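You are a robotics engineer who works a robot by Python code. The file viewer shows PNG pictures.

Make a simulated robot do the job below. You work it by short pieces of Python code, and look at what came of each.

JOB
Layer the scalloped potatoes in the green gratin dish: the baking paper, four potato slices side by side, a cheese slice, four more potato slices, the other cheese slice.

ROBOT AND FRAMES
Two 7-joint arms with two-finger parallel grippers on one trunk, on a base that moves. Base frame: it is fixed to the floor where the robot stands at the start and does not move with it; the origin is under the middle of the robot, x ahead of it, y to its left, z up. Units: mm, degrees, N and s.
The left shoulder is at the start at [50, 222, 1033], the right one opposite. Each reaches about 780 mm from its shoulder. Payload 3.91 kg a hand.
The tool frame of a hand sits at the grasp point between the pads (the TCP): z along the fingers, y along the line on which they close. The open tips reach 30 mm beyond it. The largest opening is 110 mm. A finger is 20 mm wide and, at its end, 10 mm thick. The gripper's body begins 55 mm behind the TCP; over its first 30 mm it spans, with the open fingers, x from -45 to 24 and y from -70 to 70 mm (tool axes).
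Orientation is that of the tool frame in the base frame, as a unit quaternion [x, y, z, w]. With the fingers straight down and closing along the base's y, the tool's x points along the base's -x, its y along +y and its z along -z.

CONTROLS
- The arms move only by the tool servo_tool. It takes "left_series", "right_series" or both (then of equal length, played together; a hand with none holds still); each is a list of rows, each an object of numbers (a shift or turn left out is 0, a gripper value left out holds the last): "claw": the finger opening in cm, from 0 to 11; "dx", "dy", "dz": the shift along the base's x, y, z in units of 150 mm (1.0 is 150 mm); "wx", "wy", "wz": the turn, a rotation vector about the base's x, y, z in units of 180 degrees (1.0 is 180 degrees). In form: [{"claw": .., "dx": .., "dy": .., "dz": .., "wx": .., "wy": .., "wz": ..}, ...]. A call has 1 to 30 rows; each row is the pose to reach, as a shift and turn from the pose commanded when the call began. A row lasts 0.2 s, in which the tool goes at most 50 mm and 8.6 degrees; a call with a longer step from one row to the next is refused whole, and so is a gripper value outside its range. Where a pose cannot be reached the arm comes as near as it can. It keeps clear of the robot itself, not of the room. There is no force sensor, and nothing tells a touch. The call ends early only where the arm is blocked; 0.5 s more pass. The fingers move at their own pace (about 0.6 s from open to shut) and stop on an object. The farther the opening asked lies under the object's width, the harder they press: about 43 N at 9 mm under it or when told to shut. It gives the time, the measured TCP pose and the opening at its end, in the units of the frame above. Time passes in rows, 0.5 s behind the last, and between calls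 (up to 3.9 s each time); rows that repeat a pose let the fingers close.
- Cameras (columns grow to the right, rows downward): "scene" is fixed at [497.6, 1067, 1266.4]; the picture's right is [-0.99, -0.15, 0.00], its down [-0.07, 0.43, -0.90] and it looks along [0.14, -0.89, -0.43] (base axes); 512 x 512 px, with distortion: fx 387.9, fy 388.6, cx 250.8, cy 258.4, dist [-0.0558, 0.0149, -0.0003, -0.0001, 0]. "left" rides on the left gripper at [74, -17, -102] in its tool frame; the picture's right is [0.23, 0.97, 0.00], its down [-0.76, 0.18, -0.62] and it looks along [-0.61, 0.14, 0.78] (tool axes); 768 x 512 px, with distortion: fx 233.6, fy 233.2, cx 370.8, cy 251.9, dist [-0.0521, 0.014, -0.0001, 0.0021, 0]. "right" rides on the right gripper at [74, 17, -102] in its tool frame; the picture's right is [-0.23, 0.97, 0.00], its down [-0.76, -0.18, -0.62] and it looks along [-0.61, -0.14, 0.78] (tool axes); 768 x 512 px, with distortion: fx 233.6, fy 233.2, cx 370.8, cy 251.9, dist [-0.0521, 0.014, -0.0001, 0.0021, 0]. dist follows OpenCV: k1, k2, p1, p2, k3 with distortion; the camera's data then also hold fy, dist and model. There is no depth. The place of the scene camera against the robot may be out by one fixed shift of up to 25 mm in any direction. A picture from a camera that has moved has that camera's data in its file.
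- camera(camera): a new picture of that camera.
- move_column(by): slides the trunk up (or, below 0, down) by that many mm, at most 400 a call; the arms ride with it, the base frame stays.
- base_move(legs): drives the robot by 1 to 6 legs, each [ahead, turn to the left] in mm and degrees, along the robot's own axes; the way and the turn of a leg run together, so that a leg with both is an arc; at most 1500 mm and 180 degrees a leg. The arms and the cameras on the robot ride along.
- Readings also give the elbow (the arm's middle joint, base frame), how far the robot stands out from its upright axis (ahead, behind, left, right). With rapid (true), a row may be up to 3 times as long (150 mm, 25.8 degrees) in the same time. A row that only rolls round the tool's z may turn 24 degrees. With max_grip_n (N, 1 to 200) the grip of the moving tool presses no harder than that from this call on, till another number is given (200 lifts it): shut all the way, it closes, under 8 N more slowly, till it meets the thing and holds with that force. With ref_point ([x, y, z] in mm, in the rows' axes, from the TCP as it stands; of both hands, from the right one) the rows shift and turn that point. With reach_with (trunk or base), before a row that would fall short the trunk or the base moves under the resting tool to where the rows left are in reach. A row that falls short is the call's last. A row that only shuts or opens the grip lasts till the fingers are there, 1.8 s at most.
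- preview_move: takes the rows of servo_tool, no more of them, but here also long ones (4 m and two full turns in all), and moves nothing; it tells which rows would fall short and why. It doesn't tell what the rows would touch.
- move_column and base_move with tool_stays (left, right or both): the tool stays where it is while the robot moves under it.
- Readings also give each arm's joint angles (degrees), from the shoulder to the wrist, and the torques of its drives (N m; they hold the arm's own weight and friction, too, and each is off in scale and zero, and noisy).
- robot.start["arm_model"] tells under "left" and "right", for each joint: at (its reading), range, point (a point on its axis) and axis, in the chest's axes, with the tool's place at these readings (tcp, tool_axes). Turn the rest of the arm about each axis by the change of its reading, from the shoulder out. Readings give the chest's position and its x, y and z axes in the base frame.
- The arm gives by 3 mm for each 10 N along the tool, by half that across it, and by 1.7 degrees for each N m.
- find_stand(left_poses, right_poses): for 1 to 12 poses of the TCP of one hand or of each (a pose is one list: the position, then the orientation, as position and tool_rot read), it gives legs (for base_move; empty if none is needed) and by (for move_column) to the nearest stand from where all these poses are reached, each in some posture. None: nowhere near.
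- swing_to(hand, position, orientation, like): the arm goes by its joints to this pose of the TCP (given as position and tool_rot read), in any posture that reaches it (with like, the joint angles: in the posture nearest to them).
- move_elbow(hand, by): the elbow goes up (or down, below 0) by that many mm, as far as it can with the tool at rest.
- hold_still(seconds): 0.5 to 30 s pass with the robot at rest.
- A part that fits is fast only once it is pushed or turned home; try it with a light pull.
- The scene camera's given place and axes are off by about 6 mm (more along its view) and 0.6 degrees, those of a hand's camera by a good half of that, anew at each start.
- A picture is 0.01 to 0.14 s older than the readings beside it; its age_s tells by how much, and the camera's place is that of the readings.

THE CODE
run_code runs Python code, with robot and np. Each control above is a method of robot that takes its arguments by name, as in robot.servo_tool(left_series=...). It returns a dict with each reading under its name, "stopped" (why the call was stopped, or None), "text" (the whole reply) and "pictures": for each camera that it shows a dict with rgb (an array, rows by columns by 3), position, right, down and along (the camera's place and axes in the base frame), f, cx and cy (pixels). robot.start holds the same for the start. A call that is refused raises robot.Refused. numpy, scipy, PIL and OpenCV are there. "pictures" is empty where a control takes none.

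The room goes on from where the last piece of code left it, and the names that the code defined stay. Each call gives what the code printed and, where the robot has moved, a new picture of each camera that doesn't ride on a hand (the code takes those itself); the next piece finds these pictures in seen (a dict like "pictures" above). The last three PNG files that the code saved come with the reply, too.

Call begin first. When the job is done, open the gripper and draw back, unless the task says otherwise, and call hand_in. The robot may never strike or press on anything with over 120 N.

Request:
begin()

```text
The code runs in /workdir/runs/start0.
clock: 0.0
left_position: [231.9, 250.7, 1150.9]
left_tool_rot: [-0.001, 1.0, 0.0, 0.001]
left_width: 110.0
left_joint angles: [8.1, 131.5, 40.5, 112.3, -29.6, 107.2, -134.3]
left_joint torques: [2.84, 4.79, 3.23, -4.14, 0.01, -0.01, 0.02]
left_elbow: [34.0, 437.3, 1239.6]
right_position: [277.2, 26.9, 1118.0]
right_tool_rot: [0.0, 1.0, 0.001, 0.001]
right_width: 110.1
right_joint angles: [116.8, 4.5, -62.6, 92.1, -59.1, 115.2, -78.6]
right_joint torques: [9.69, 1.48, 4.87, -2.84, 0.14, 0.08, -0.17]
right_elbow: [313.9, -228.5, 1173.8]
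trunk travel left (down, up): [-275.0, 207.0]
robot x, y, heading: [-0.6, -1.9, 0.0]
stands out: [377.0, 293.0, 511.0, 293.0]
chest position: [0.0, 0.2, 1033.2]
chest axes: [[1.0, 0.0, 0.0], [0.0, 1.0, 0.0], [0.0, 0.0, 1.0]]
at 0 s; pictures: scene
```

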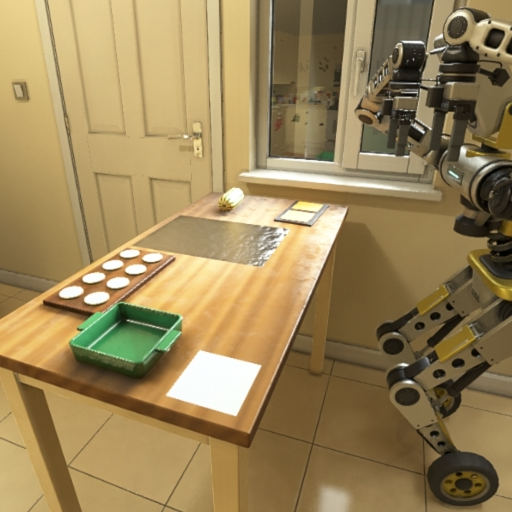

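```python
from PIL import Image
import cv2, json
print({k:(v if k not in('pictures',) else list(v.keys())) for k,v in robot.start.items()})
def save(p,name,scale=1):
    im=Image.fromarray(p['rgb'])
    if scale!=1: im=im.resize((int(im.width*scale),int(im.height*scale)),Image.LANCZOS)
    im.save(name)
for c in ['scene','left','right']:
    r=robot.camera(camera=c)
    p=r['pictures'][c]
    print({k:v for k,v in p.items() if k!='rgb'})
    save(p,c+'.png',2 if c=='scene' else 1.5)
```

```text
{'stopped': None, 'text': 'clock: 0.0\nleft_position: [231.9, 250.7, 1150.9]\nleft_tool_rot: [-0.001, 1.0, 0.0, 0.001]\nleft_width: 110.0\nleft_joint angles: [8.1, 131.5, 40.5, 112.3, -29.6, 107.2, -134.3]\nleft_joint torques: [2.84, 4.79, 3.23, -4.14, 0.01, -0.01, 0.02]\nleft_elbow: [34.0, 437.3, 1239.6]\nright_position: [277.2, 26.9, 1118.0]\nright_tool_rot: [0.0, 1.0, 0.001, 0.001]\nright_width: 110.1\nright_joint angles: [116.8, 4.5, -62.6, 92.1, -59.1, 115.2, -78.6]\nright_joint torques: [9.69, 1.48, 4.87, -2.84, 0.14, 0.08, -0.17]\nright_elbow: [313.9, -228.5, 1173.8]\ntrunk travel left (down, up): [-275.0, 207.0]\nrobot x, y, heading: [-0.6, -1.9, 0.0]\nstands out: [377.0, 293.0, 511.0, 293.0]\nchest position: [0.0, 0.2, 1033.2]\nchest axes: [[1.0, 0.0, 0.0], [0.0, 1.0, 0.0], [0.0, 0.0, 1.0]]', 'clock': 0.0, 'left_position': [231.9, 250.7, 1150.9], 'left_tool_rot': [-0.001, 1.0, 0.0, 0.001], 'left_width': 110.0, 'left_joint angles': [8.1, 131.5, 40.5, 112.3, -29.6, 107.2, -134.3], 'left_joint torques': [2.84, 4.79, 3.23, -4.14, 0.01, -0.01, 0.02], 'left_elbow': [34.0, 437.3, 1239.6], 'right_position': [277.2, 26.9, 1118.0], 'right_tool_rot': [0.0, 1.0, 0.001, 0.001], 'right_width': 110.1, 'right_joint angles': [116.8, 4.5, -62.6, 92.1, -59.1, 115.2, -78.6], 'right_joint torques':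 [9.69, 1.48, 4.87, -2.84, 0.14, 0.08, -0.17], 'right_elbow': [313.9, -228.5, 1173.8], 'trunk travel left (down, up)': [-275.0, 207.0], 'robot x, y, heading': [-0.6, -1.9, 0.0], 'stands out': [377.0, 293.0, 511.0, 293.0], 'chest position': [0.0, 0.2, 1033.2], 'chest axes': [[1.0, 0.0, 0.0], [0.0, 1.0, 0.0], [0.0, 0.0, 1.0]], 'pictures': ['scene', 'right', 'left'], 'arm_model': {'left': {'at': [8.07, 131.46, 40.55, 112.32, -29.64, 107.19, -134.3], 'range': [[-66.0, 170.0], [-23.0, 147.0], [-147.0, 147.0], [2.0, 144.0], [-164.0, 164.0], [-115.0, 115.0], [-172.0, 172.0]], 'point': [[50.0, 157.8, 0.0], [50.0, 222.2, 0.0], [41.7, 289.2, 58.5], [36.0, 436.7, 206.9], [101.1, 384.3, 250.7], [231.9, 250.6, 308.7], [231.9, 250.6, 253.7]], 'axis': [[0.0, -1.0, 0.0], [0.9901, 0.0, 0.1403], [0.0929, -0.7495, -0.6555], [0.7236, 0.5031, -0.4726], [-0.668, 0.6828, -0.296], [0.7148, 0.6993, -0.0003], [-0.0001, 0.0005, 1.0]], 'slides': [False, False, False, False, False, False, False], 'tcp': [231.9, 250.5, 118.7], 'tool_axes': [[-1.0, -0.0012, -0.0001], [-0.0012, 1.0, -0.0005], [0.0001, -0.0005, -1.0]]}, 'right': {'at': [116.84, 4.46, -62.56, 92.15, -59.06, 115.16, -78.6], 'range': [[-66.0, 170.0], [-23.0, 147.0], [-147.0, 147.0], [2.0, 144.0], [-164.0, 164.0], [-115.0, 115.0], [-172.0, 172.0]], 'point': [[50.0, -157.8, 0.0], [50.0, -222.2, 0.0], [129.4, -229.2, 40.2], [311.8, -227.7, 142.8], [312.9, -146.8, 191.3], [277.7, 26.9, 274.6], [277.8, 26.9, 219.6]], 'axis': [[0.0, -1.0, 0.0], [0.4515, 0.0, -0.8923], [0.8896, -0.0777, 0.4501], [-0.4326, -0.4594, 0.7757], [-0.1797, 0.8871, 0.4251], [-0.9802, -0.198, -0.0012], [0.0011, 0.0002, -1.0]], 'slides': [False, False, False, False, False, False, False], 'tcp': [277.9, 27.0, 84.6], 'tool_axes': [[-1.0, -0.0004, -0.0011], [-0.0004, 1.0, 0.0002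], [0.0011, 0.0002, -1.0]]}}}
{'position': array([ 497.6, 1067. , 1266.4]), 'right': array([-0.9884, -0.1521,  0.    ]), 'down': array([-0.0662,  0.4298, -0.9005]), 'along': array([ 0.137 , -0.89  , -0.4349]), 'f': 387.9, 'cx': 250.8, 'cy': 258.4, 'fy': 388.6, 'dist': array([-0.0558,  0.0149, -0.0003, -0.0001,  0.    ]), 'model': 'radial', 'age_s': 0.049}
{'position': array([ 157.7,  233.2, 1253.7]), 'right': array([-2.292e-01,  9.734e-01, -3.000e-04]), 'down': array([0.761 , 0.1794, 0.6234]), 'along': array([ 0.6068,  0.1426, -0.782 ]), 'f': 233.6, 'cx': 370.8, 'cy': 251.9, 'fy': 233.2, 'dist': array([-0.0521,  0.014 , -0.0001,  0.0021,  0.    ]), 'model': 'radial', 'age_s': 0.046}
{'position': array([ 204.2,   44.6, 1217.9]), 'right': array([ 0.225 ,  0.9743, -0.0016]), 'down': array([ 0.7617, -0.1748,  0.6239]), 'along': array([ 0.6076, -0.1416, -0.7815]), 'f': 233.6, 'cx': 370.8, 'cy': 251.9, 'fy': 233.2, 'dist': array([-0.0521,  0.014 , -0.0001,  0.0021,  0.    ]), 'model': 'radial', 'age_s': 0.022}
at 0 s; pictures: scene.png, left.png, right.png
```

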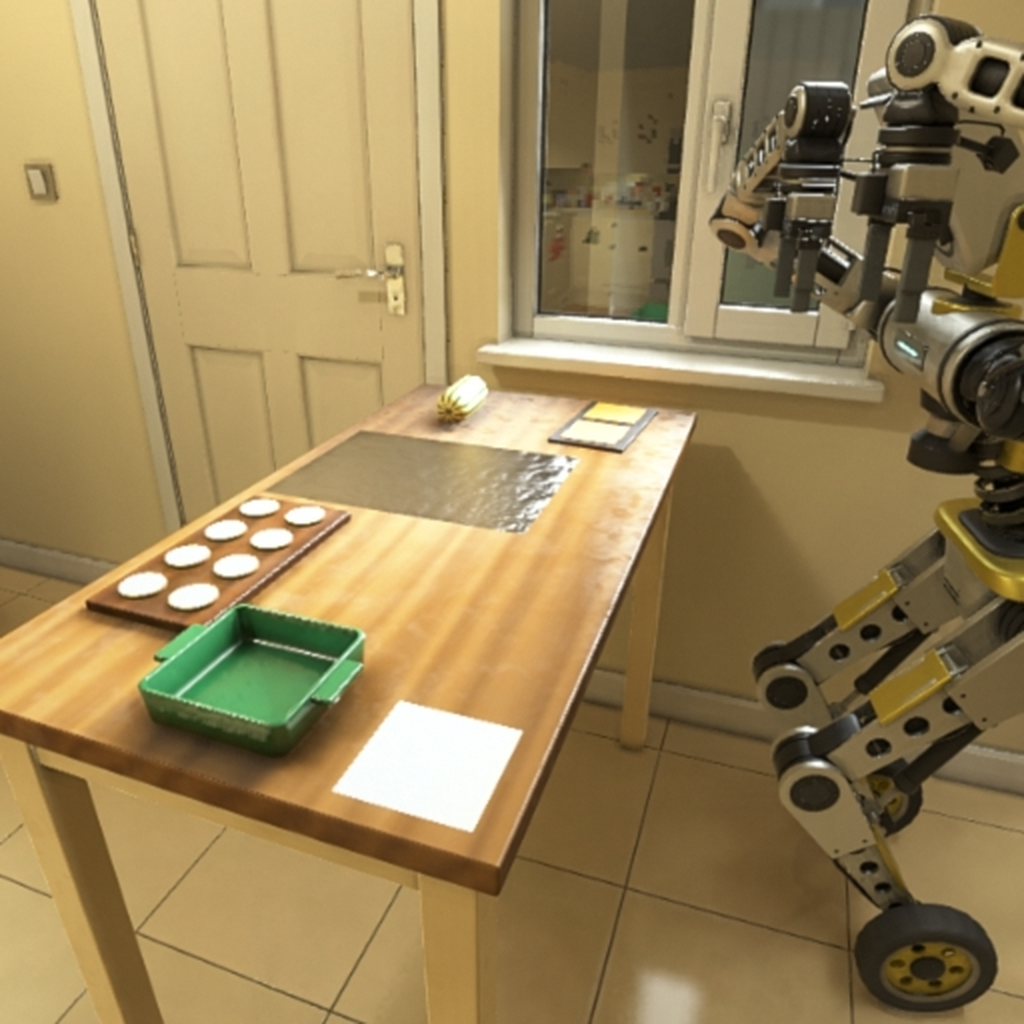

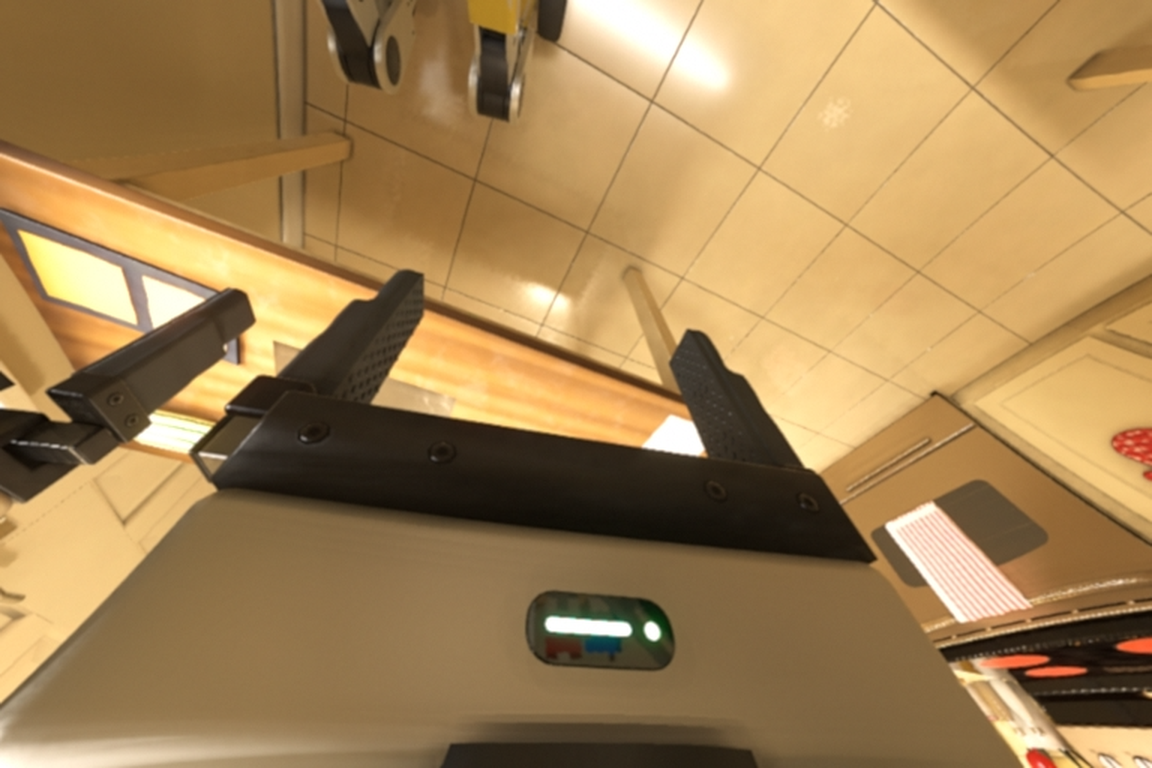

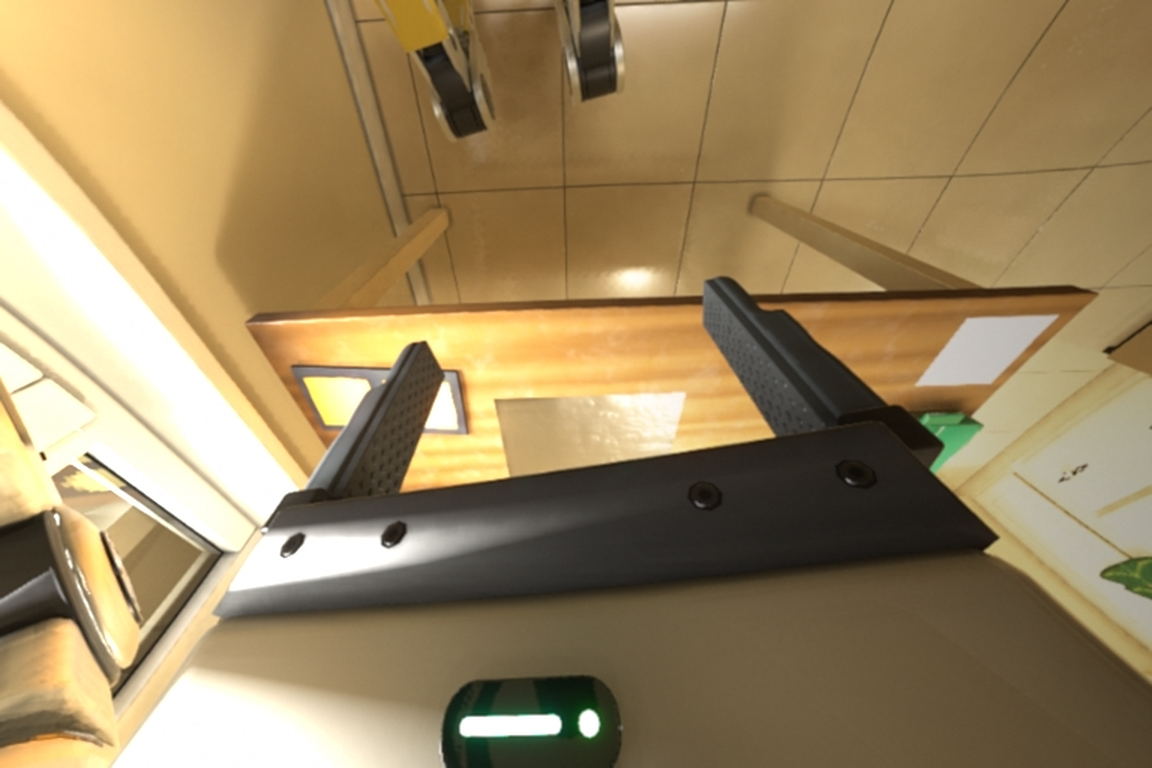

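```python
from scipy.spatial.transform import Rotation as R
def K(p): return np.array([[p['f'],0,p['cx']],[0,p['fy'],p['cy']],[0,0,1.]])
def axes(p):
    M=np.array([p['right'],p['down'],p['along']],float).T
    U,S,Vt=np.linalg.svd(M); return U@Vt
def ray(p,uv):
    n=cv2.undistortPointsIter(np.array(uv,float).reshape(-1,1,2),K(p),np.array(p['dist'],float),None,None,(cv2.TERM_CRITERIA_COUNT|cv2.TERM_CRITERIA_EPS,100,1e-9)).reshape(-1,2)
    d=(axes(p)@np.c_[n,np.ones(len(n))].T).T
    d/=np.linalg.norm(d,axis=1)[:,None]
    return d if np.ndim(uv)>1 else d[0]
def onz(p,uv,z):
    d=ray(p,uv); o=np.array(p['position'],float)
    t=(z-o[2])/d[...,2]
    return o+d*np.array(t)[...,None]
def proj(p,X):
    X=np.array(X,float); s=X.ndim
    c=(X.reshape(-1,3)-p['position'])@axes(p)
    uv,_=cv2.projectPoints(c,np.zeros(3),np.zeros(3),K(p),np.array(p['dist'],float))
    uv=uv.reshape(-1,2)
    return uv if s>1 else uv[0]
def tri(obs):
    A=np.zeros((3,3));b=np.zeros(3)
    for p,uv in obs:
        d=ray(p,uv);M=np.eye(3)-np.outer(d,d);A+=M;b+=M@p['position']
    X=np.linalg.solve(A,b)
    return X,[round(float(np.linalg.norm(np.cross(X-p['position'],ray(p,uv)))),1) for p,uv in obs]
np.set_printoptions(precision=1,suppress=True,linewidth=150)
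S0=robot.camera(camera='scene')['pictures']['scene']
R0=robot.camera(camera='right')['pictures']['right']
L0=robot.camera(camera='left')['pictures']['left']
def px(u,v,s): return ((u+.5)/s-.5,(v+.5)/s-.5)
for a,b in [((695,413),(247,321)),((499,866),(1095,292)),((401,701),(917,386)),((523,730),(966,317)),((473,831),(1059,315)),((333,791),(993,384)),((580,458),(495,400)),((524,533),(686,392))]:
    print(tri([(S0,px(*a,2)),(R0,px(*b,1.5))]))
```

```text
(array([ 340. , -454.7,  781.2]), [2.2, 2.2])
(array([552.7, 687.1, 800.7]), [6.5, 6.5])
(array([672.5, 524.5, 805.9]), [3.0, 3.0])
(array([554.9, 543.8, 802.6]), [5.7, 5.7])
(array([577.5, 661.8, 804.7]), [5.3, 5.3])
(array([695. , 641.9, 807.2]), [3.7, 3.7])
(array([ 553. , -139. ,  796.3]), [0.8, 0.8])
(array([605.6, 161.9, 801. ]), [3.0, 3.0])
at 0 s; pictures: none, as the robot has not moved
```

```python
pts={'tabFR':(695,413),'tabFL':(499,866),'tabBR':(424,385),'tabBL':(0,712),'p1':(401,701),'p2':(523,730),'p3':(473,831),'p4':(333,791),
'board1':(87,606),'board2':(255,493),'board3':(350,515),'ch1':(590,402),'ch2':(658,408),'ch3':(623,450),'ch4':(549,440),'chA':(614,412),'chB':(595,431),
's1':(260,508),'s2':(305,516),'s3':(226,530),'s4':(272,540),'s5':(188,556),'s6':(236,566),'s7':(142,585),'s8':(193,597)}
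for k,v in pts.items(): print(k,onz(S0,px(*v,2),800))
for v in [(242,604),(366,631),(285,727),(139,686)]: print('dish',onz(S0,px(*v,2),845))
def crop(p,box,name,s=4):
    im=Image.fromarray(p['rgb']).crop(box); im.resize((im.width*s,im.height*s),Image.BICUBIC).save(name)
crop(S0,(30,230,280,430),'c1.png',5)
crop(S0,(200,170,370,280),'c2.png',6)
```

```text
tabFR [ 347.4 -399.7  800. ]
tabFL [558.9 683.1 800. ]
tabBR [ 908.7 -504.8  800. ]
tabBL [1040.5  591.9  800. ]
p1 [677.8 514.7 800. ]
p2 [560.5 536.7 800. ]
p3 [583.4 654.5 800. ]
p4 [702.  632.3 800. ]
board1 [1074.   412.1  800. ]
board2 [1020.2   86.5  800. ]
board3 [855.2 137.5 800. ]
ch1 [ 551.2 -437.6  800. ]
ch2 [ 417.4 -419.8  800. ]
ch3 [ 482.5 -176.3  800. ]
ch4 [ 610.8 -205.5  800. ]
chA [ 502.2 -380.6  800. ]
chB [ 533.6 -265.   800. ]
s1 [990.1 135.  800. ]
s2 [916.3 150.2 800. ]
s3 [1005.8  207.9  800. ]
s4 [931.9 225.8 800. ]
s5 [1019.6  283.9  800. ]
s6 [947.2 298.4 800. ]
s7 [1037.5  359.1  800. ]
s8 [963.5 374.3 800. ]
dish [861.7 445.7 845. ]
dish [721.4 472.3 845. ]
dish [744.2 614.5 845. ]
dish [891.3 585.8 845. ]
at 0 s; pictures: c1.png, c2.png
```

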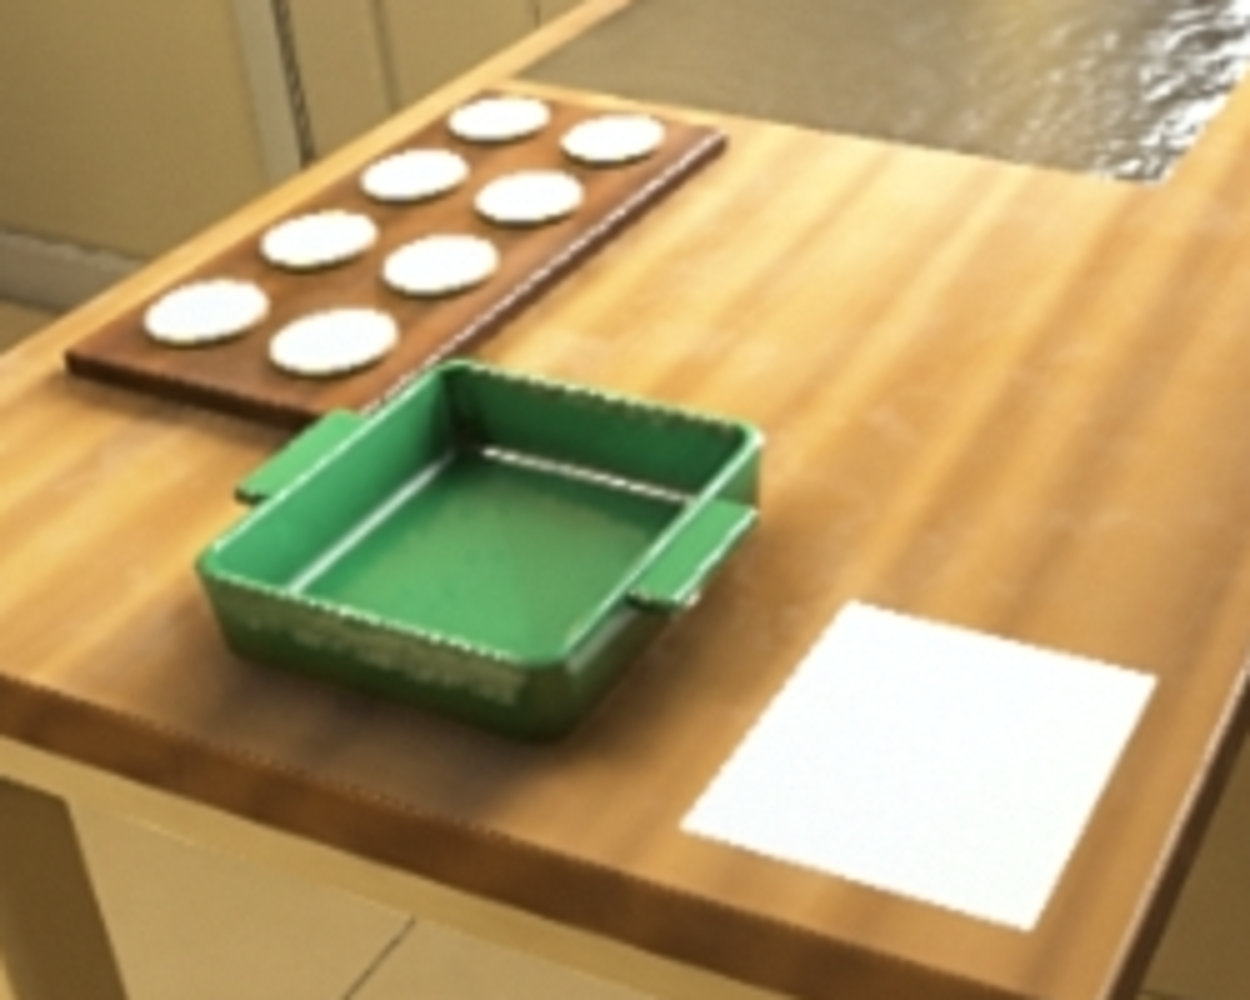

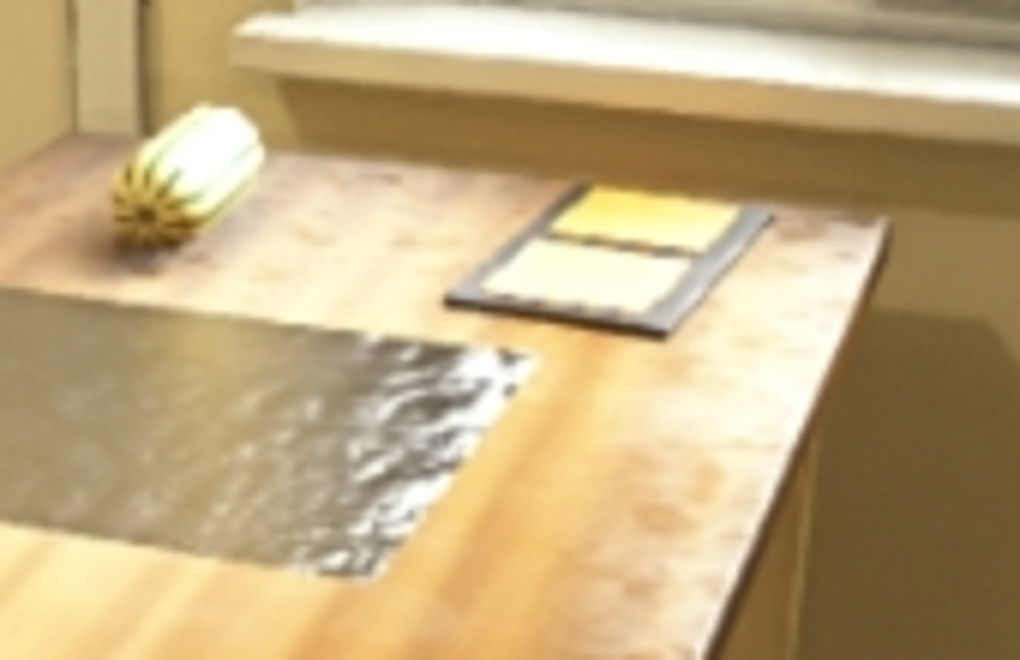

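```python
ST=dict(robot.start)
def upd(r):
    for k,v in r.items():
        if k not in('pictures','text'): ST[k]=v
    return r
def pos(h): return np.array(ST[h+'_position'],float)
def rot(h): return R.from_quat(ST[h+'_tool_rot'])
def brief(h=None):
    for k in (['left','right'] if h is None else [h]):
        M=rot(k).as_matrix()
        print(k,pos(k),'w',ST[k+'_width'],'z',np.round(M[:,2],3).tolist(),'y',np.round(M[:,1],3).tolist(),'q',ST[k+'_joint angles'],'el',ST[k+'_elbow'])
    print('base',ST['robot x, y, heading'],'chest',ST['chest position'],'stopped',ST['stopped'],'t',ST['clock'])
def cam(c):
    r=upd(robot.camera(camera=c)); return r['pictures'][c]
DOWN=R.from_quat([0,1,0,0])
def ori(yaw=0,tilt=0,roll=0):
    # yaw about base z; tilt>0 leans the fingers forward (about the closing axis)
    return R.from_euler('z',yaw,degrees=True)*R.from_euler('y',-tilt,degrees=True)*R.from_euler('x',roll,degrees=True)*DOWN
def rows_for(p0,r0,wps,step=35,astep=7):
    rows=[];p=p0.copy();r=r0
    for w in wps:
        p1=np.array(w[0],float) if w[0] is not None else p
        r1=w[1] if len(w)>1 and w[1] is not None else r
        rv=(r1*r.inv()).as_rotvec()
        n=max(1,int(np.ceil(max(np.linalg.norm(p1-p)/step,np.degrees(np.linalg.norm(rv))/astep))))
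        for i in range(1,n+1):
            rows.append((p+(p1-p)*i/n,R.from_rotvec(rv*i/n)*r,w[2] if len(w)>2 else None))
        p,r=p1,r1
    return rows
def enc(p0,r0,rows):
    out=[]
    for p,r,c in rows:
        d=(p-p0)/150; w=(r*r0.inv()).as_rotvec()/np.pi
        o=dict(dx=float(d[0]),dy=float(d[1]),dz=float(d[2]),wx=float(w[0]),wy=float(w[1]),wz=float(w[2]))
        if c is not None: o['claw']=float(c)/10
        out.append(o)
    return out
def path(h,wps,step=35,astep=7,**kw):
    p0,r0=pos(h),rot(h)
    rows=rows_for(p0,r0,wps,step,astep)
    while rows:
        ch,rows=rows[:30],rows[30:]
        r=upd(robot.servo_tool(**{h+'_series':enc(p0,r0,ch)},**kw))
        if r['stopped']:
            print('STOPPED',r['stopped']); return r
        p0,r0=ch[-1][0],ch[-1][1]
    return r
def goto(h,p,r=None,claw=None,**kw): return path(h,[(p,r,claw)],**kw)
def rel(h,d=(0,0,0),n=1,claw=None,hold=0,**kw):
    rows=[]
    for i in range(1,n+1):
        o=dict(dx=d[0]*i/n/150,dy=d[1]*i/n/150,dz=d[2]*i/n/150)
        if claw is not None:o['claw']=claw/10
        rows.append(o)
    rows+= [rows[-1]]*hold
    r=upd(robot.servo_tool(**{h+'_series':rows},**kw))
    if r['stopped']: print('STOPPED',r['stopped'])
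    return r
def prev(h,wps):
    p0,r0=pos(h),rot(h)
    r=robot.preview_move(**{h+'_series':enc(p0,r0,[(np.array(w[0],float),w[1],None) for w in wps])})
    print(r['text'][:900]); return r
TH=-10.8
U=np.array([np.cos(np.radians(TH)),np.sin(np.radians(TH)),0]);V=np.array([-U[1],U[0],0]);O=np.array([556,685,0.])
def T(u,v,z): return O+u*U+v*V+np.array([0,0,z])
def toT(X): X=np.array(X,float); return np.stack([(X-O)@U,(X-O)@V,X[...,2]],-1)
q=ori(TH).as_quat().tolist()
for ps in ([T(90,-85,830),T(274,-106,835)],[T(274,-106,835),T(520,-210,845),T(520,-440,845)],[T(520,-210,845)]):
    r=robot.find_stand(left_poses=[list(map(float,p))+q for p in ps]); print(r['text'][:500])
```

```text
legs: [[0.0, 36.9], [375.0, 0.0], [0.0, -36.9]]
by: 0.0
legs: [[0.0, 3.6], [1202.3, 0.0], [0.0, -3.6]]
by: 0.0
legs: [[1200.0, 0.0]]
by: 0.0
at 0 s; pictures: scene
```

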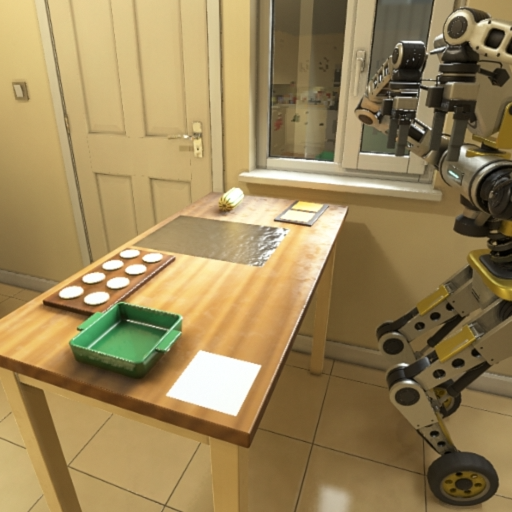

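```python
r=prev('left',[([450,380,1250],ori(10,50))])
r=goto('left',[450,380,1250],ori(10,50)); brief()
L1=cam('left'); save(L1,'l.png',1.5)
```

```text
every row is in reach
left [ 450.3  379.1 1252.6] w 110.0 z [0.752, 0.132, -0.646] y [-0.172, 0.985, 0.002] q [-2.5, 129.5, 37.8, 88.5, -72.3, 74.6, -148.5] el [72.9, 442.4, 1230.2]
right [ 277.2   26.8 1118. ] w 110.1 z [0.002, 0.002, -1.0] y [-0.0, 1.0, 0.002] q [116.8, 4.5, -62.6, 92.1, -59.1, 115.2, -78.6] el [313.9, -228.5, 1173.8]
base [-0.6, -1.9, 0.0] chest [0.0, 0.2, 1033.2] stopped None t 2.2
at 2 s; pictures: scene, l.png
```

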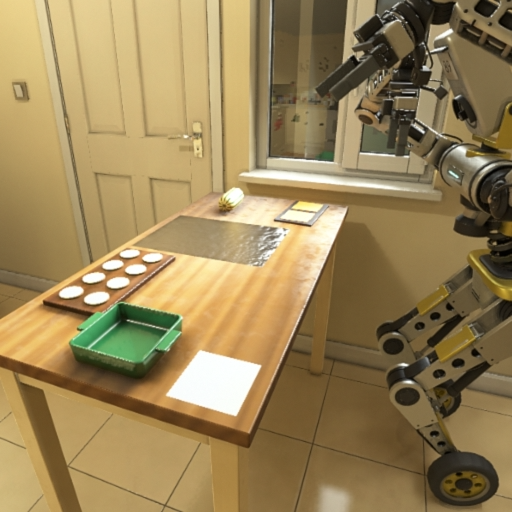

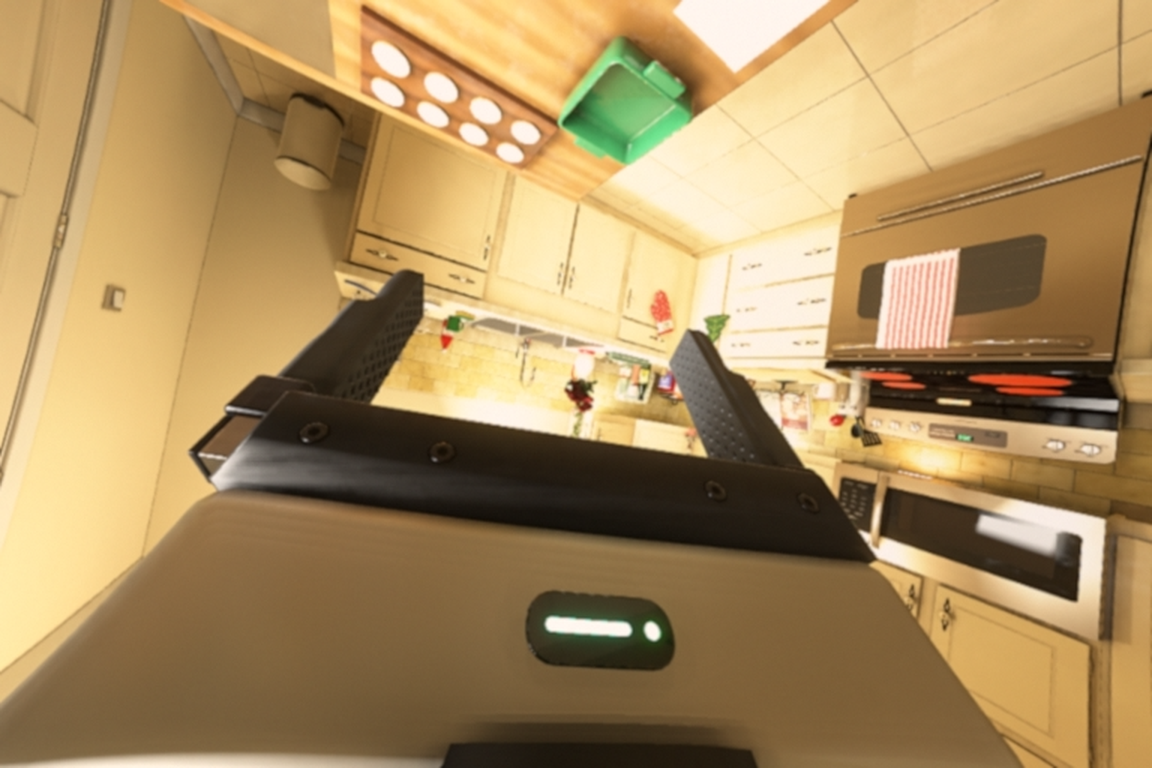

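```python
for k,v in {'corner':(697,255),'oven1':(850,196),'oven2':(1148,95),'cab':(378,115),'cab2':(640,230),'bin':(312,96),'wallc':(245,105)}.items(): print(k,onz(L1,px(*v,1.5),0 if 'oven' in k or k in('bin','wallc') else 100))
print('tabBL',toT(onz(L1,px(577,201,1.5),800)))
for a,b in [((260,508),(387,93)),((305,516),(391,59)),((226,530),(433,114)),((272,540),(441,87)),((188,556),(473,134)),((236,566),(485,110)),((142,585),(510,153)),((193,597),(525,132)),((333,791),(735,72)),((401,701),(674,12)),((285,727),(692,92)),((139,686),(626,164)),((242,604),(558,124)),((366,631),(619,36))]:
    X,e=tri([(S0,px(*a,2)),(L1,px(*b,1.5))]); print(X,toT(X),e)
```

```text
corner [2404.4 1919.2  100. ]
oven1 [1524.4 2133.5    0. ]
oven2 [ 809.  2285.8    0. ]
cab [2147.3 -174.2  100. ]
cab2 [2352.6 1404.   100. ]
bin [2338.8 -535.8    0. ]
wallc [2624.8 -952.6    0. ]
tabBL [560.7  -9.2 800. ]
[972.2 165.4 811.8] [ 506.2 -432.4  811.8] [3.8, 3.8]
[899.8 180.3 810.9] [ 432.3 -431.3  810.9] [5.2, 5.2]
[983.5 241.  812.9] [ 503.2 -356.   812.9] [5.6, 5.6]
[914.5 254.4 811.6] [ 432.9 -355.8  811.6] [5.0, 5.0]
[997.1 313.8 813. ] [ 502.8 -281.9  813. ] [5.4, 5.4]
[927.1 327.5 812.5] [ 431.5 -281.7  812.5] [5.9, 5.9]
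[1012.4  388.4  813.8] [ 503.9 -205.8  813.8] [6.1, 6.1]
[941.7 401.9 813. ] [ 432.  -205.9  813. ] [6.3, 6.3]
[697.  633.3 796.6] [148.2 -24.4 796.6] [6.2, 6.2]
[673.  516.4 797.7] [ 146.5 -143.7  797.7] [5.5, 5.5]
[743.4 596.4 816.9] [200.6 -51.9 816.9] [15.2, 15.2]
[889.7 583.2 836.7] [346.9 -37.4 836.7] [6.9, 6.9]
[860.5 442.5 838.2] [ 344.5 -181.1  838.2] [5.5, 5.5]
[713.5 464.5 828.7] [ 196.  -187.1  828.7] [15.1, 15.1]
at 2 s; pictures: none, as the robot has not moved
```

```python
print('leg',onz(L0,px(1075,80,1.5),0))
for v in [(465,130),(595,95),(440,120),(622,70)]: print('knee',onz(R0,px(*v,1.5),430))
print('legs',toT(onz(R0,px(757,205,1.5),0)),toT(onz(R0,px(440,215,1.5),0)))
r=goto('left',[300,280,1150],ori(0,0))
r=upd(robot.base_move(legs=[[0,79.2],[450,0],[0,-90]])); brief(); print(toT(ST['robot x, y, heading']))
```

```text
leg [-222.6 1608.     0. ]
knee [ 198.8 -131.9  430. ]
knee [202.9 113.  430. ]
knee [ 173.  -171.3  430. ]
knee [178.8 163.9 430. ]
legs [ 51.7 -58.7   0. ] [   45.6 -1091.      0. ]
left [ 441.3  657.6 1148.5] w 110.0 z [0.002, 0.004, -1.0] y [0.185, 0.983, 0.004] q [-1.5, 132.8, 38.3, 102.7, -38.2, 105.9, -143.4] el [246.7, 849.9, 1245.1]
right [ 373.5  411.5 1117. ] w 110.1 z [0.002, -0.0, -1.0] y [0.189, 0.982, 0.0] q [116.8, 4.4, -62.5, 92.1, -59.1, 115.2, -78.6] el [361.1, 154.7, 1172.5]
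base [94.1, 438.6, -10.9] chest [95.5, 437.9, 1031.3] stopped None t 14.1
[-407.5 -328.6  -10.9]
at 14 s; pictures: scene
```

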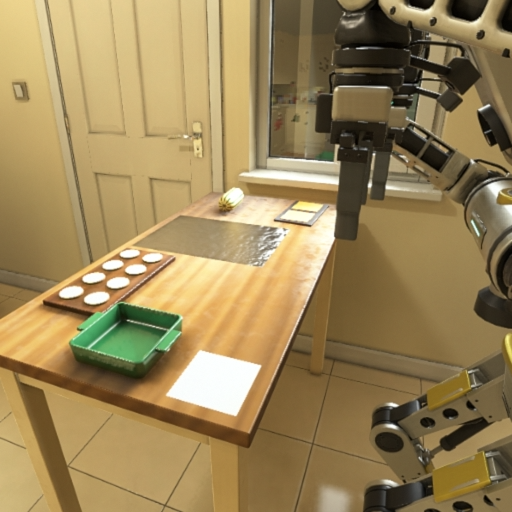

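```python
r=upd(robot.base_move(legs=[[180,0]])); print(toT(ST['robot x, y, heading']),ST['stands out'])
r=goto('left',T(130,-90,980),ori(TH,0)); brief()
L2=cam('left'); save(L2,'l.png',1.5)
```

```text
[-224.9 -330.8  -10.8] [377.0, 293.0, 507.0, 293.0]
left [666.5 571.3 979.2] w 110.0 z [0.0, 0.004, -1.0] y [0.185, 0.983, 0.004] q [-21.1, 134.9, 33.7, 118.3, -51.0, 75.5, -135.0] el [494.3, 791.0, 1230.2]
right [ 550.8  378.1 1118.5] w 110.1 z [0.002, -0.0, -1.0] y [0.187, 0.982, 0.0] q [116.9, 4.4, -62.5, 92.1, -59.1, 115.2, -78.6] el [534.7, 119.8, 1178.5]
base [273.2, 400.9, -10.9] chest [272.8, 403.8, 1033.2] stopped None t 17.5
at 17 s; pictures: scene, l.png
```

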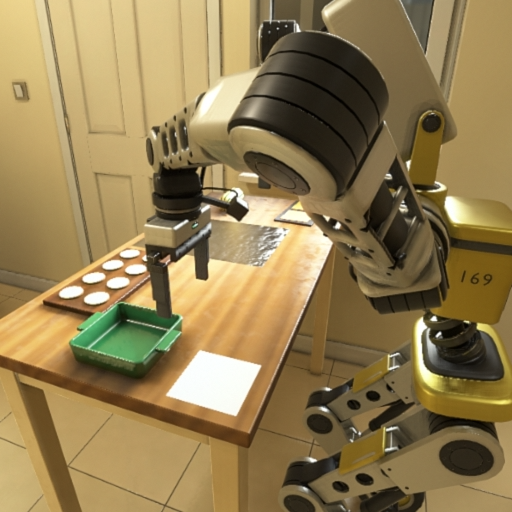

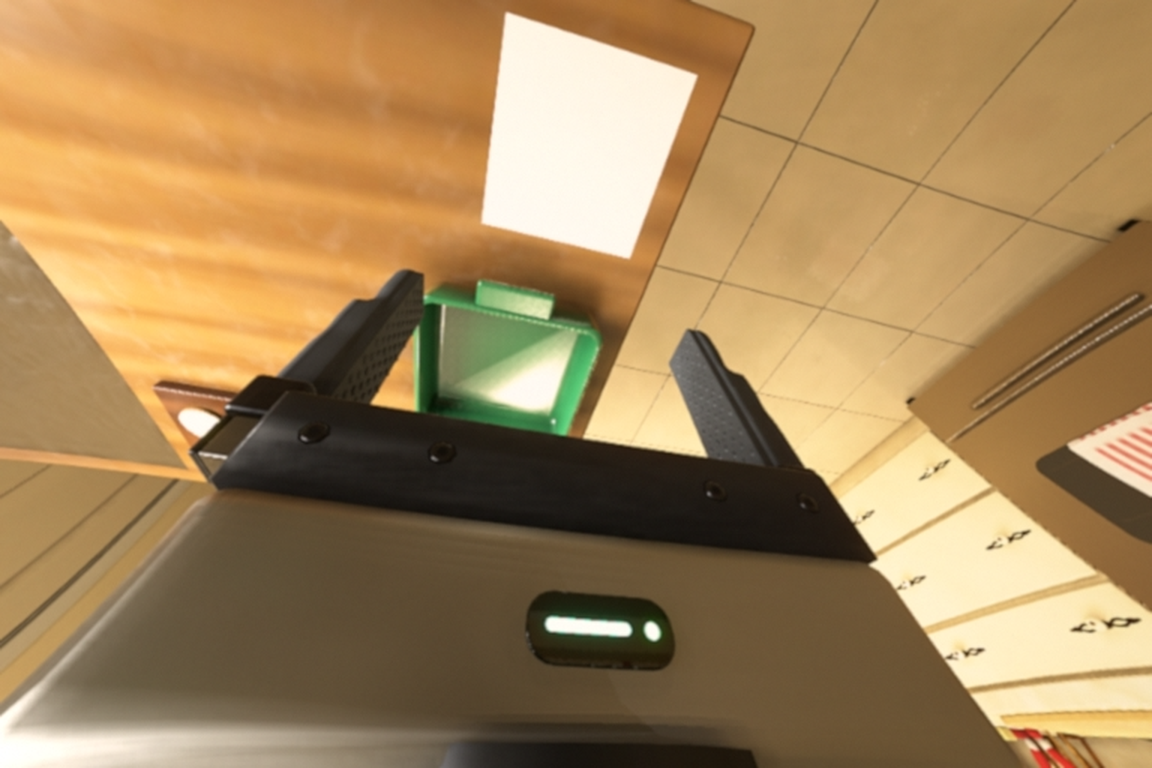

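```python
from PIL import ImageDraw
def ortho(p,z,u0,u1,v0,v1,s=4,grid=20,name=None,marks=()):
    # picture: up = +u, left = +v
    H=int((u1-u0)*s);W=int((v1-v0)*s)
    uu=u1-(np.arange(H)+.5)/s; vv=v1-(np.arange(W)+.5)/s
    UU,VV=np.meshgrid(uu,vv,indexing='ij')
    X=O+UU[...,None]*U+VV[...,None]*V+np.array([0,0,z])
    c=(X-p['position'])@axes(p)
    x=c[...,0]/c[...,2];y=c[...,1]/c[...,2];k1,k2,p1,p2,k3=p['dist'];r2=x*x+y*y
    f=1+k1*r2+k2*r2*r2
    mx=(x*f+2*p1*x*y+p2*(r2+2*x*x))*p['f']+p['cx'];my=(y*f+p1*(r2+2*y*y)+2*p2*x*y)*p['fy']+p['cy']
    mx[c[...,2]<1]=-10
    a=cv2.remap(p['rgb'],mx.astype(np.float32),my.astype(np.float32),cv2.INTER_CUBIC)
    if name is None: return a
    im=Image.fromarray(a);d=ImageDraw.Draw(im,'RGBA')
    if grid:
        for u in range(int(np.ceil(u0/grid))*grid,int(u1)+1,grid):
            d.line([(0,(u1-u)*s),(W,(u1-u)*s)],fill=(0,0,255,60));d.text((2,(u1-u)*s-11),str(u),fill=(0,0,255,255))
        for v in range(int(np.ceil(v0/grid))*grid,int(v1)+1,grid):
            d.line([((v1-v)*s,0),((v1-v)*s,H)],fill=(0,0,255,60));d.text(((v1-v)*s+2,2),str(v),fill=(0,0,255,255))
    for m in marks:
        x,y=(v1-m[1])*s,(u1-m[0])*s; d.line([(x-6,y),(x+6,y)],fill=(255,0,0,255));d.line([(x,y-6),(x,y+6)],fill=(255,0,0,255))
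    im.save(name); return a
goto('left',T(50,-90,900),ori(TH,0)); L3=cam('left')
goto('left',T(130,-30,920),ori(TH,0)); L4=cam('left')
goto('left',T(130,-160,920),ori(TH,0)); L5=cam('left')
goto('left',T(290,-110,960),ori(TH,0)); L6=cam('left'); brief('left')
save(L6,'l.png',1.5)
ortho(L2,800,-20,200,-200,20,name='o1.png')
ortho(L3,800,-20,200,-200,20,name='o2.png')
```

```text
left [819.4 518.8 958.6] w 110.0 z [0.002, -0.0, -1.0] y [0.185, 0.983, 0.0] q [-56.3, 147.0, 57.4, 78.4, -60.3, 84.3, -144.0] el [608.6, 713.9, 1165.5]
base [273.1, 400.9, -10.9] chest [272.8, 403.8, 1032.7] stopped None t 22.8
at 23 s; pictures: scene, l.png, o1.png, o2.png
```

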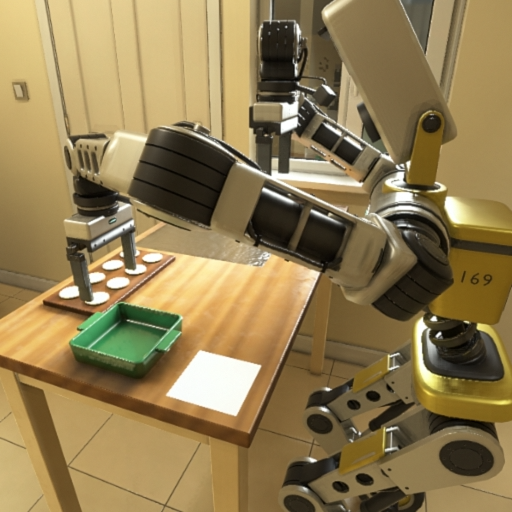

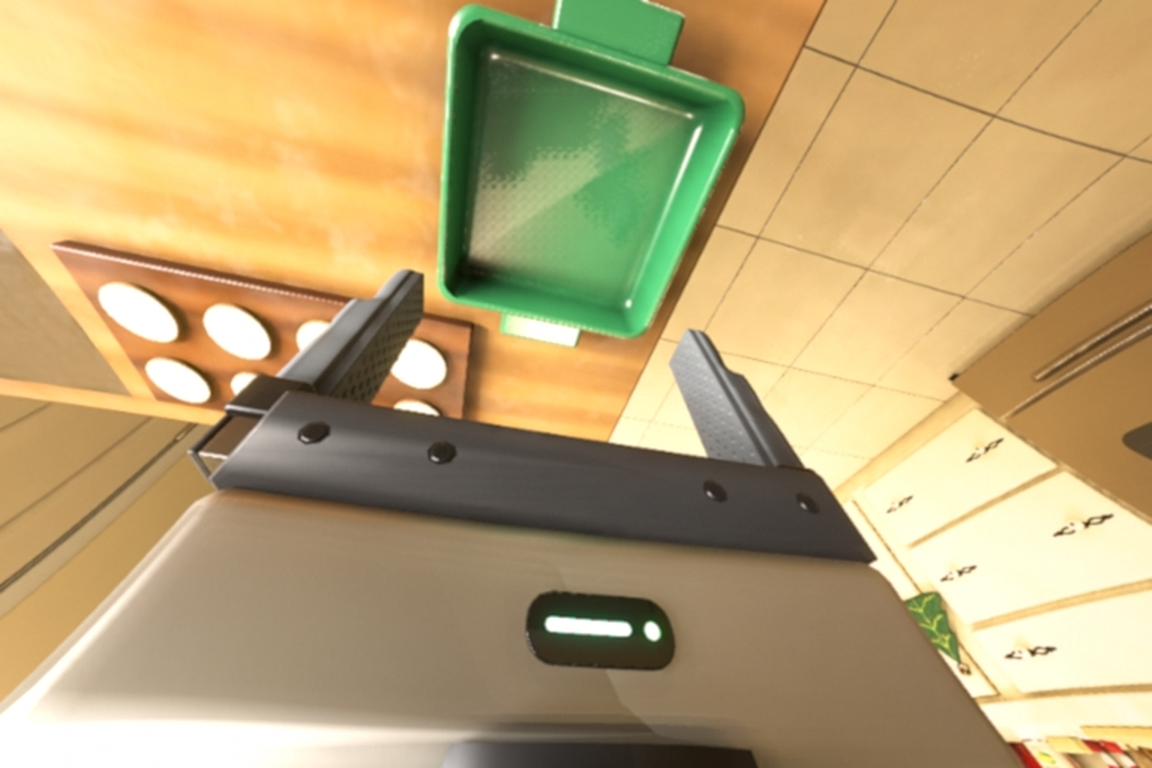

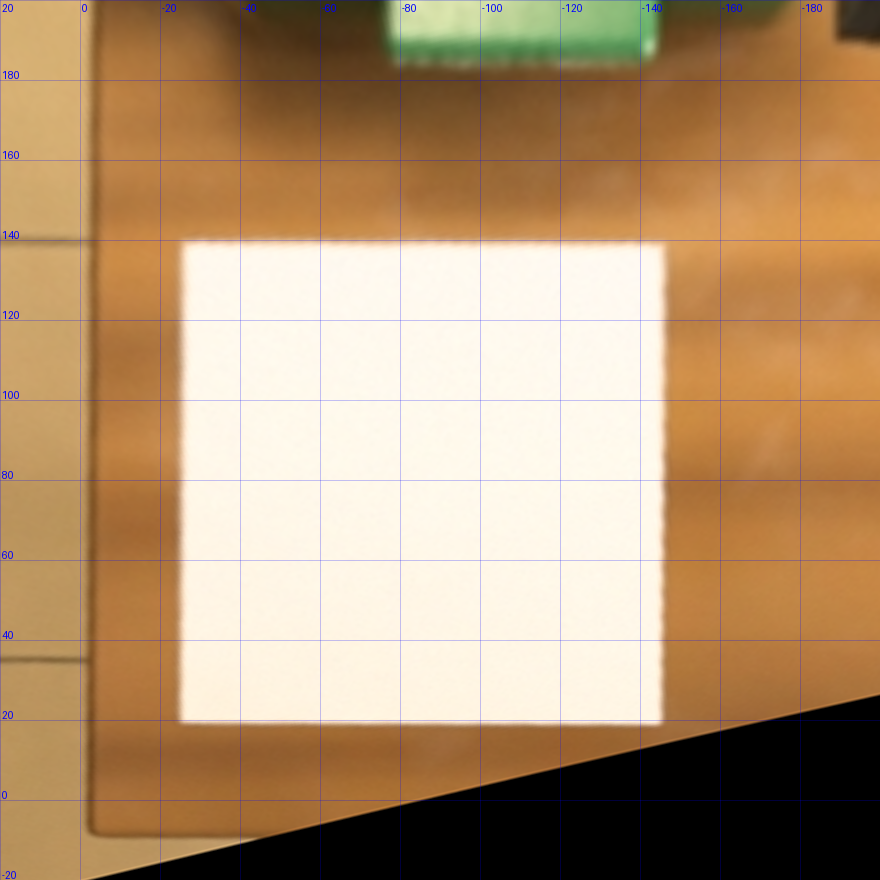

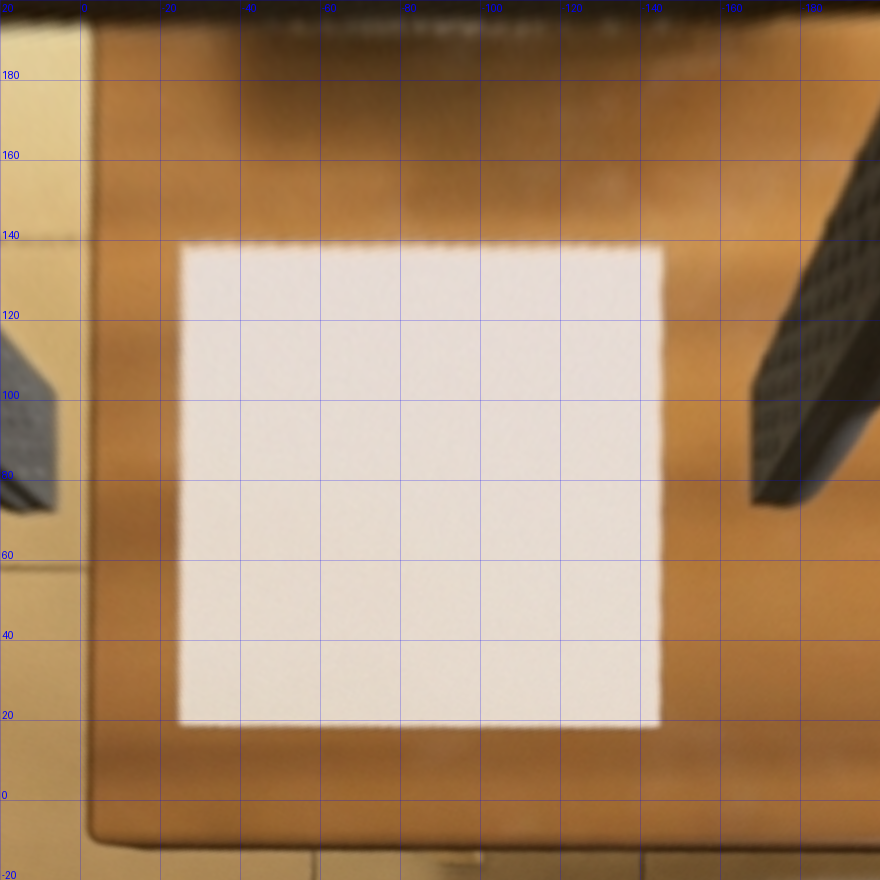

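```python
def white_rect(p,z,box,thr=150,s=4):
    u0,u1,v0,v1=box
    a=ortho(p,z,*box,s=s)
    m=(a[...,2]>thr).astype(np.uint8)
    n,lab,st,ce=cv2.connectedComponentsWithStats(m)
    k=1+np.argmax(st[1:,4]); ys,xs=np.nonzero(lab==k)
    return np.array([u1-(ys.mean()+.5)/s,v1-(xs.mean()+.5)/s,np.sqrt(st[k,4])/s])
for z in (796,798,800,802):
    print(z,[np.round(white_rect(p,z,(0,160,-165,-8)),2).tolist() for p in (L2,L3,L4,L5)])
ortho(L6,840,160,400,-230,10,name='o1.png')
ortho(L4,840,160,400,-230,10,name='o2.png')
ortho(L6,805,160,400,-230,10,name='o3.png')
```

```text
796 [[79.66, -85.32, 122.19], [80.5, -84.84, 122.16], [82.87, -85.59, 118.79], [80.49, -84.3, 122.58]]
798 [[79.5, -85.48, 121.34], [79.49, -85.03, 121.0], [82.63, -85.26, 117.73], [80.26, -85.11, 121.49]]
800 [[79.33, -85.63, 120.47], [78.5, -85.24, 119.83], [82.38, -84.91, 116.68], [80.03, -85.9, 120.42]]
802 [[79.17, -85.78, 119.62], [77.5, -85.44, 118.64], [82.13, -84.57, 115.62], [79.79, -86.69, 119.35]]
at 23 s; pictures: o1.png, o2.png, o3.png
```

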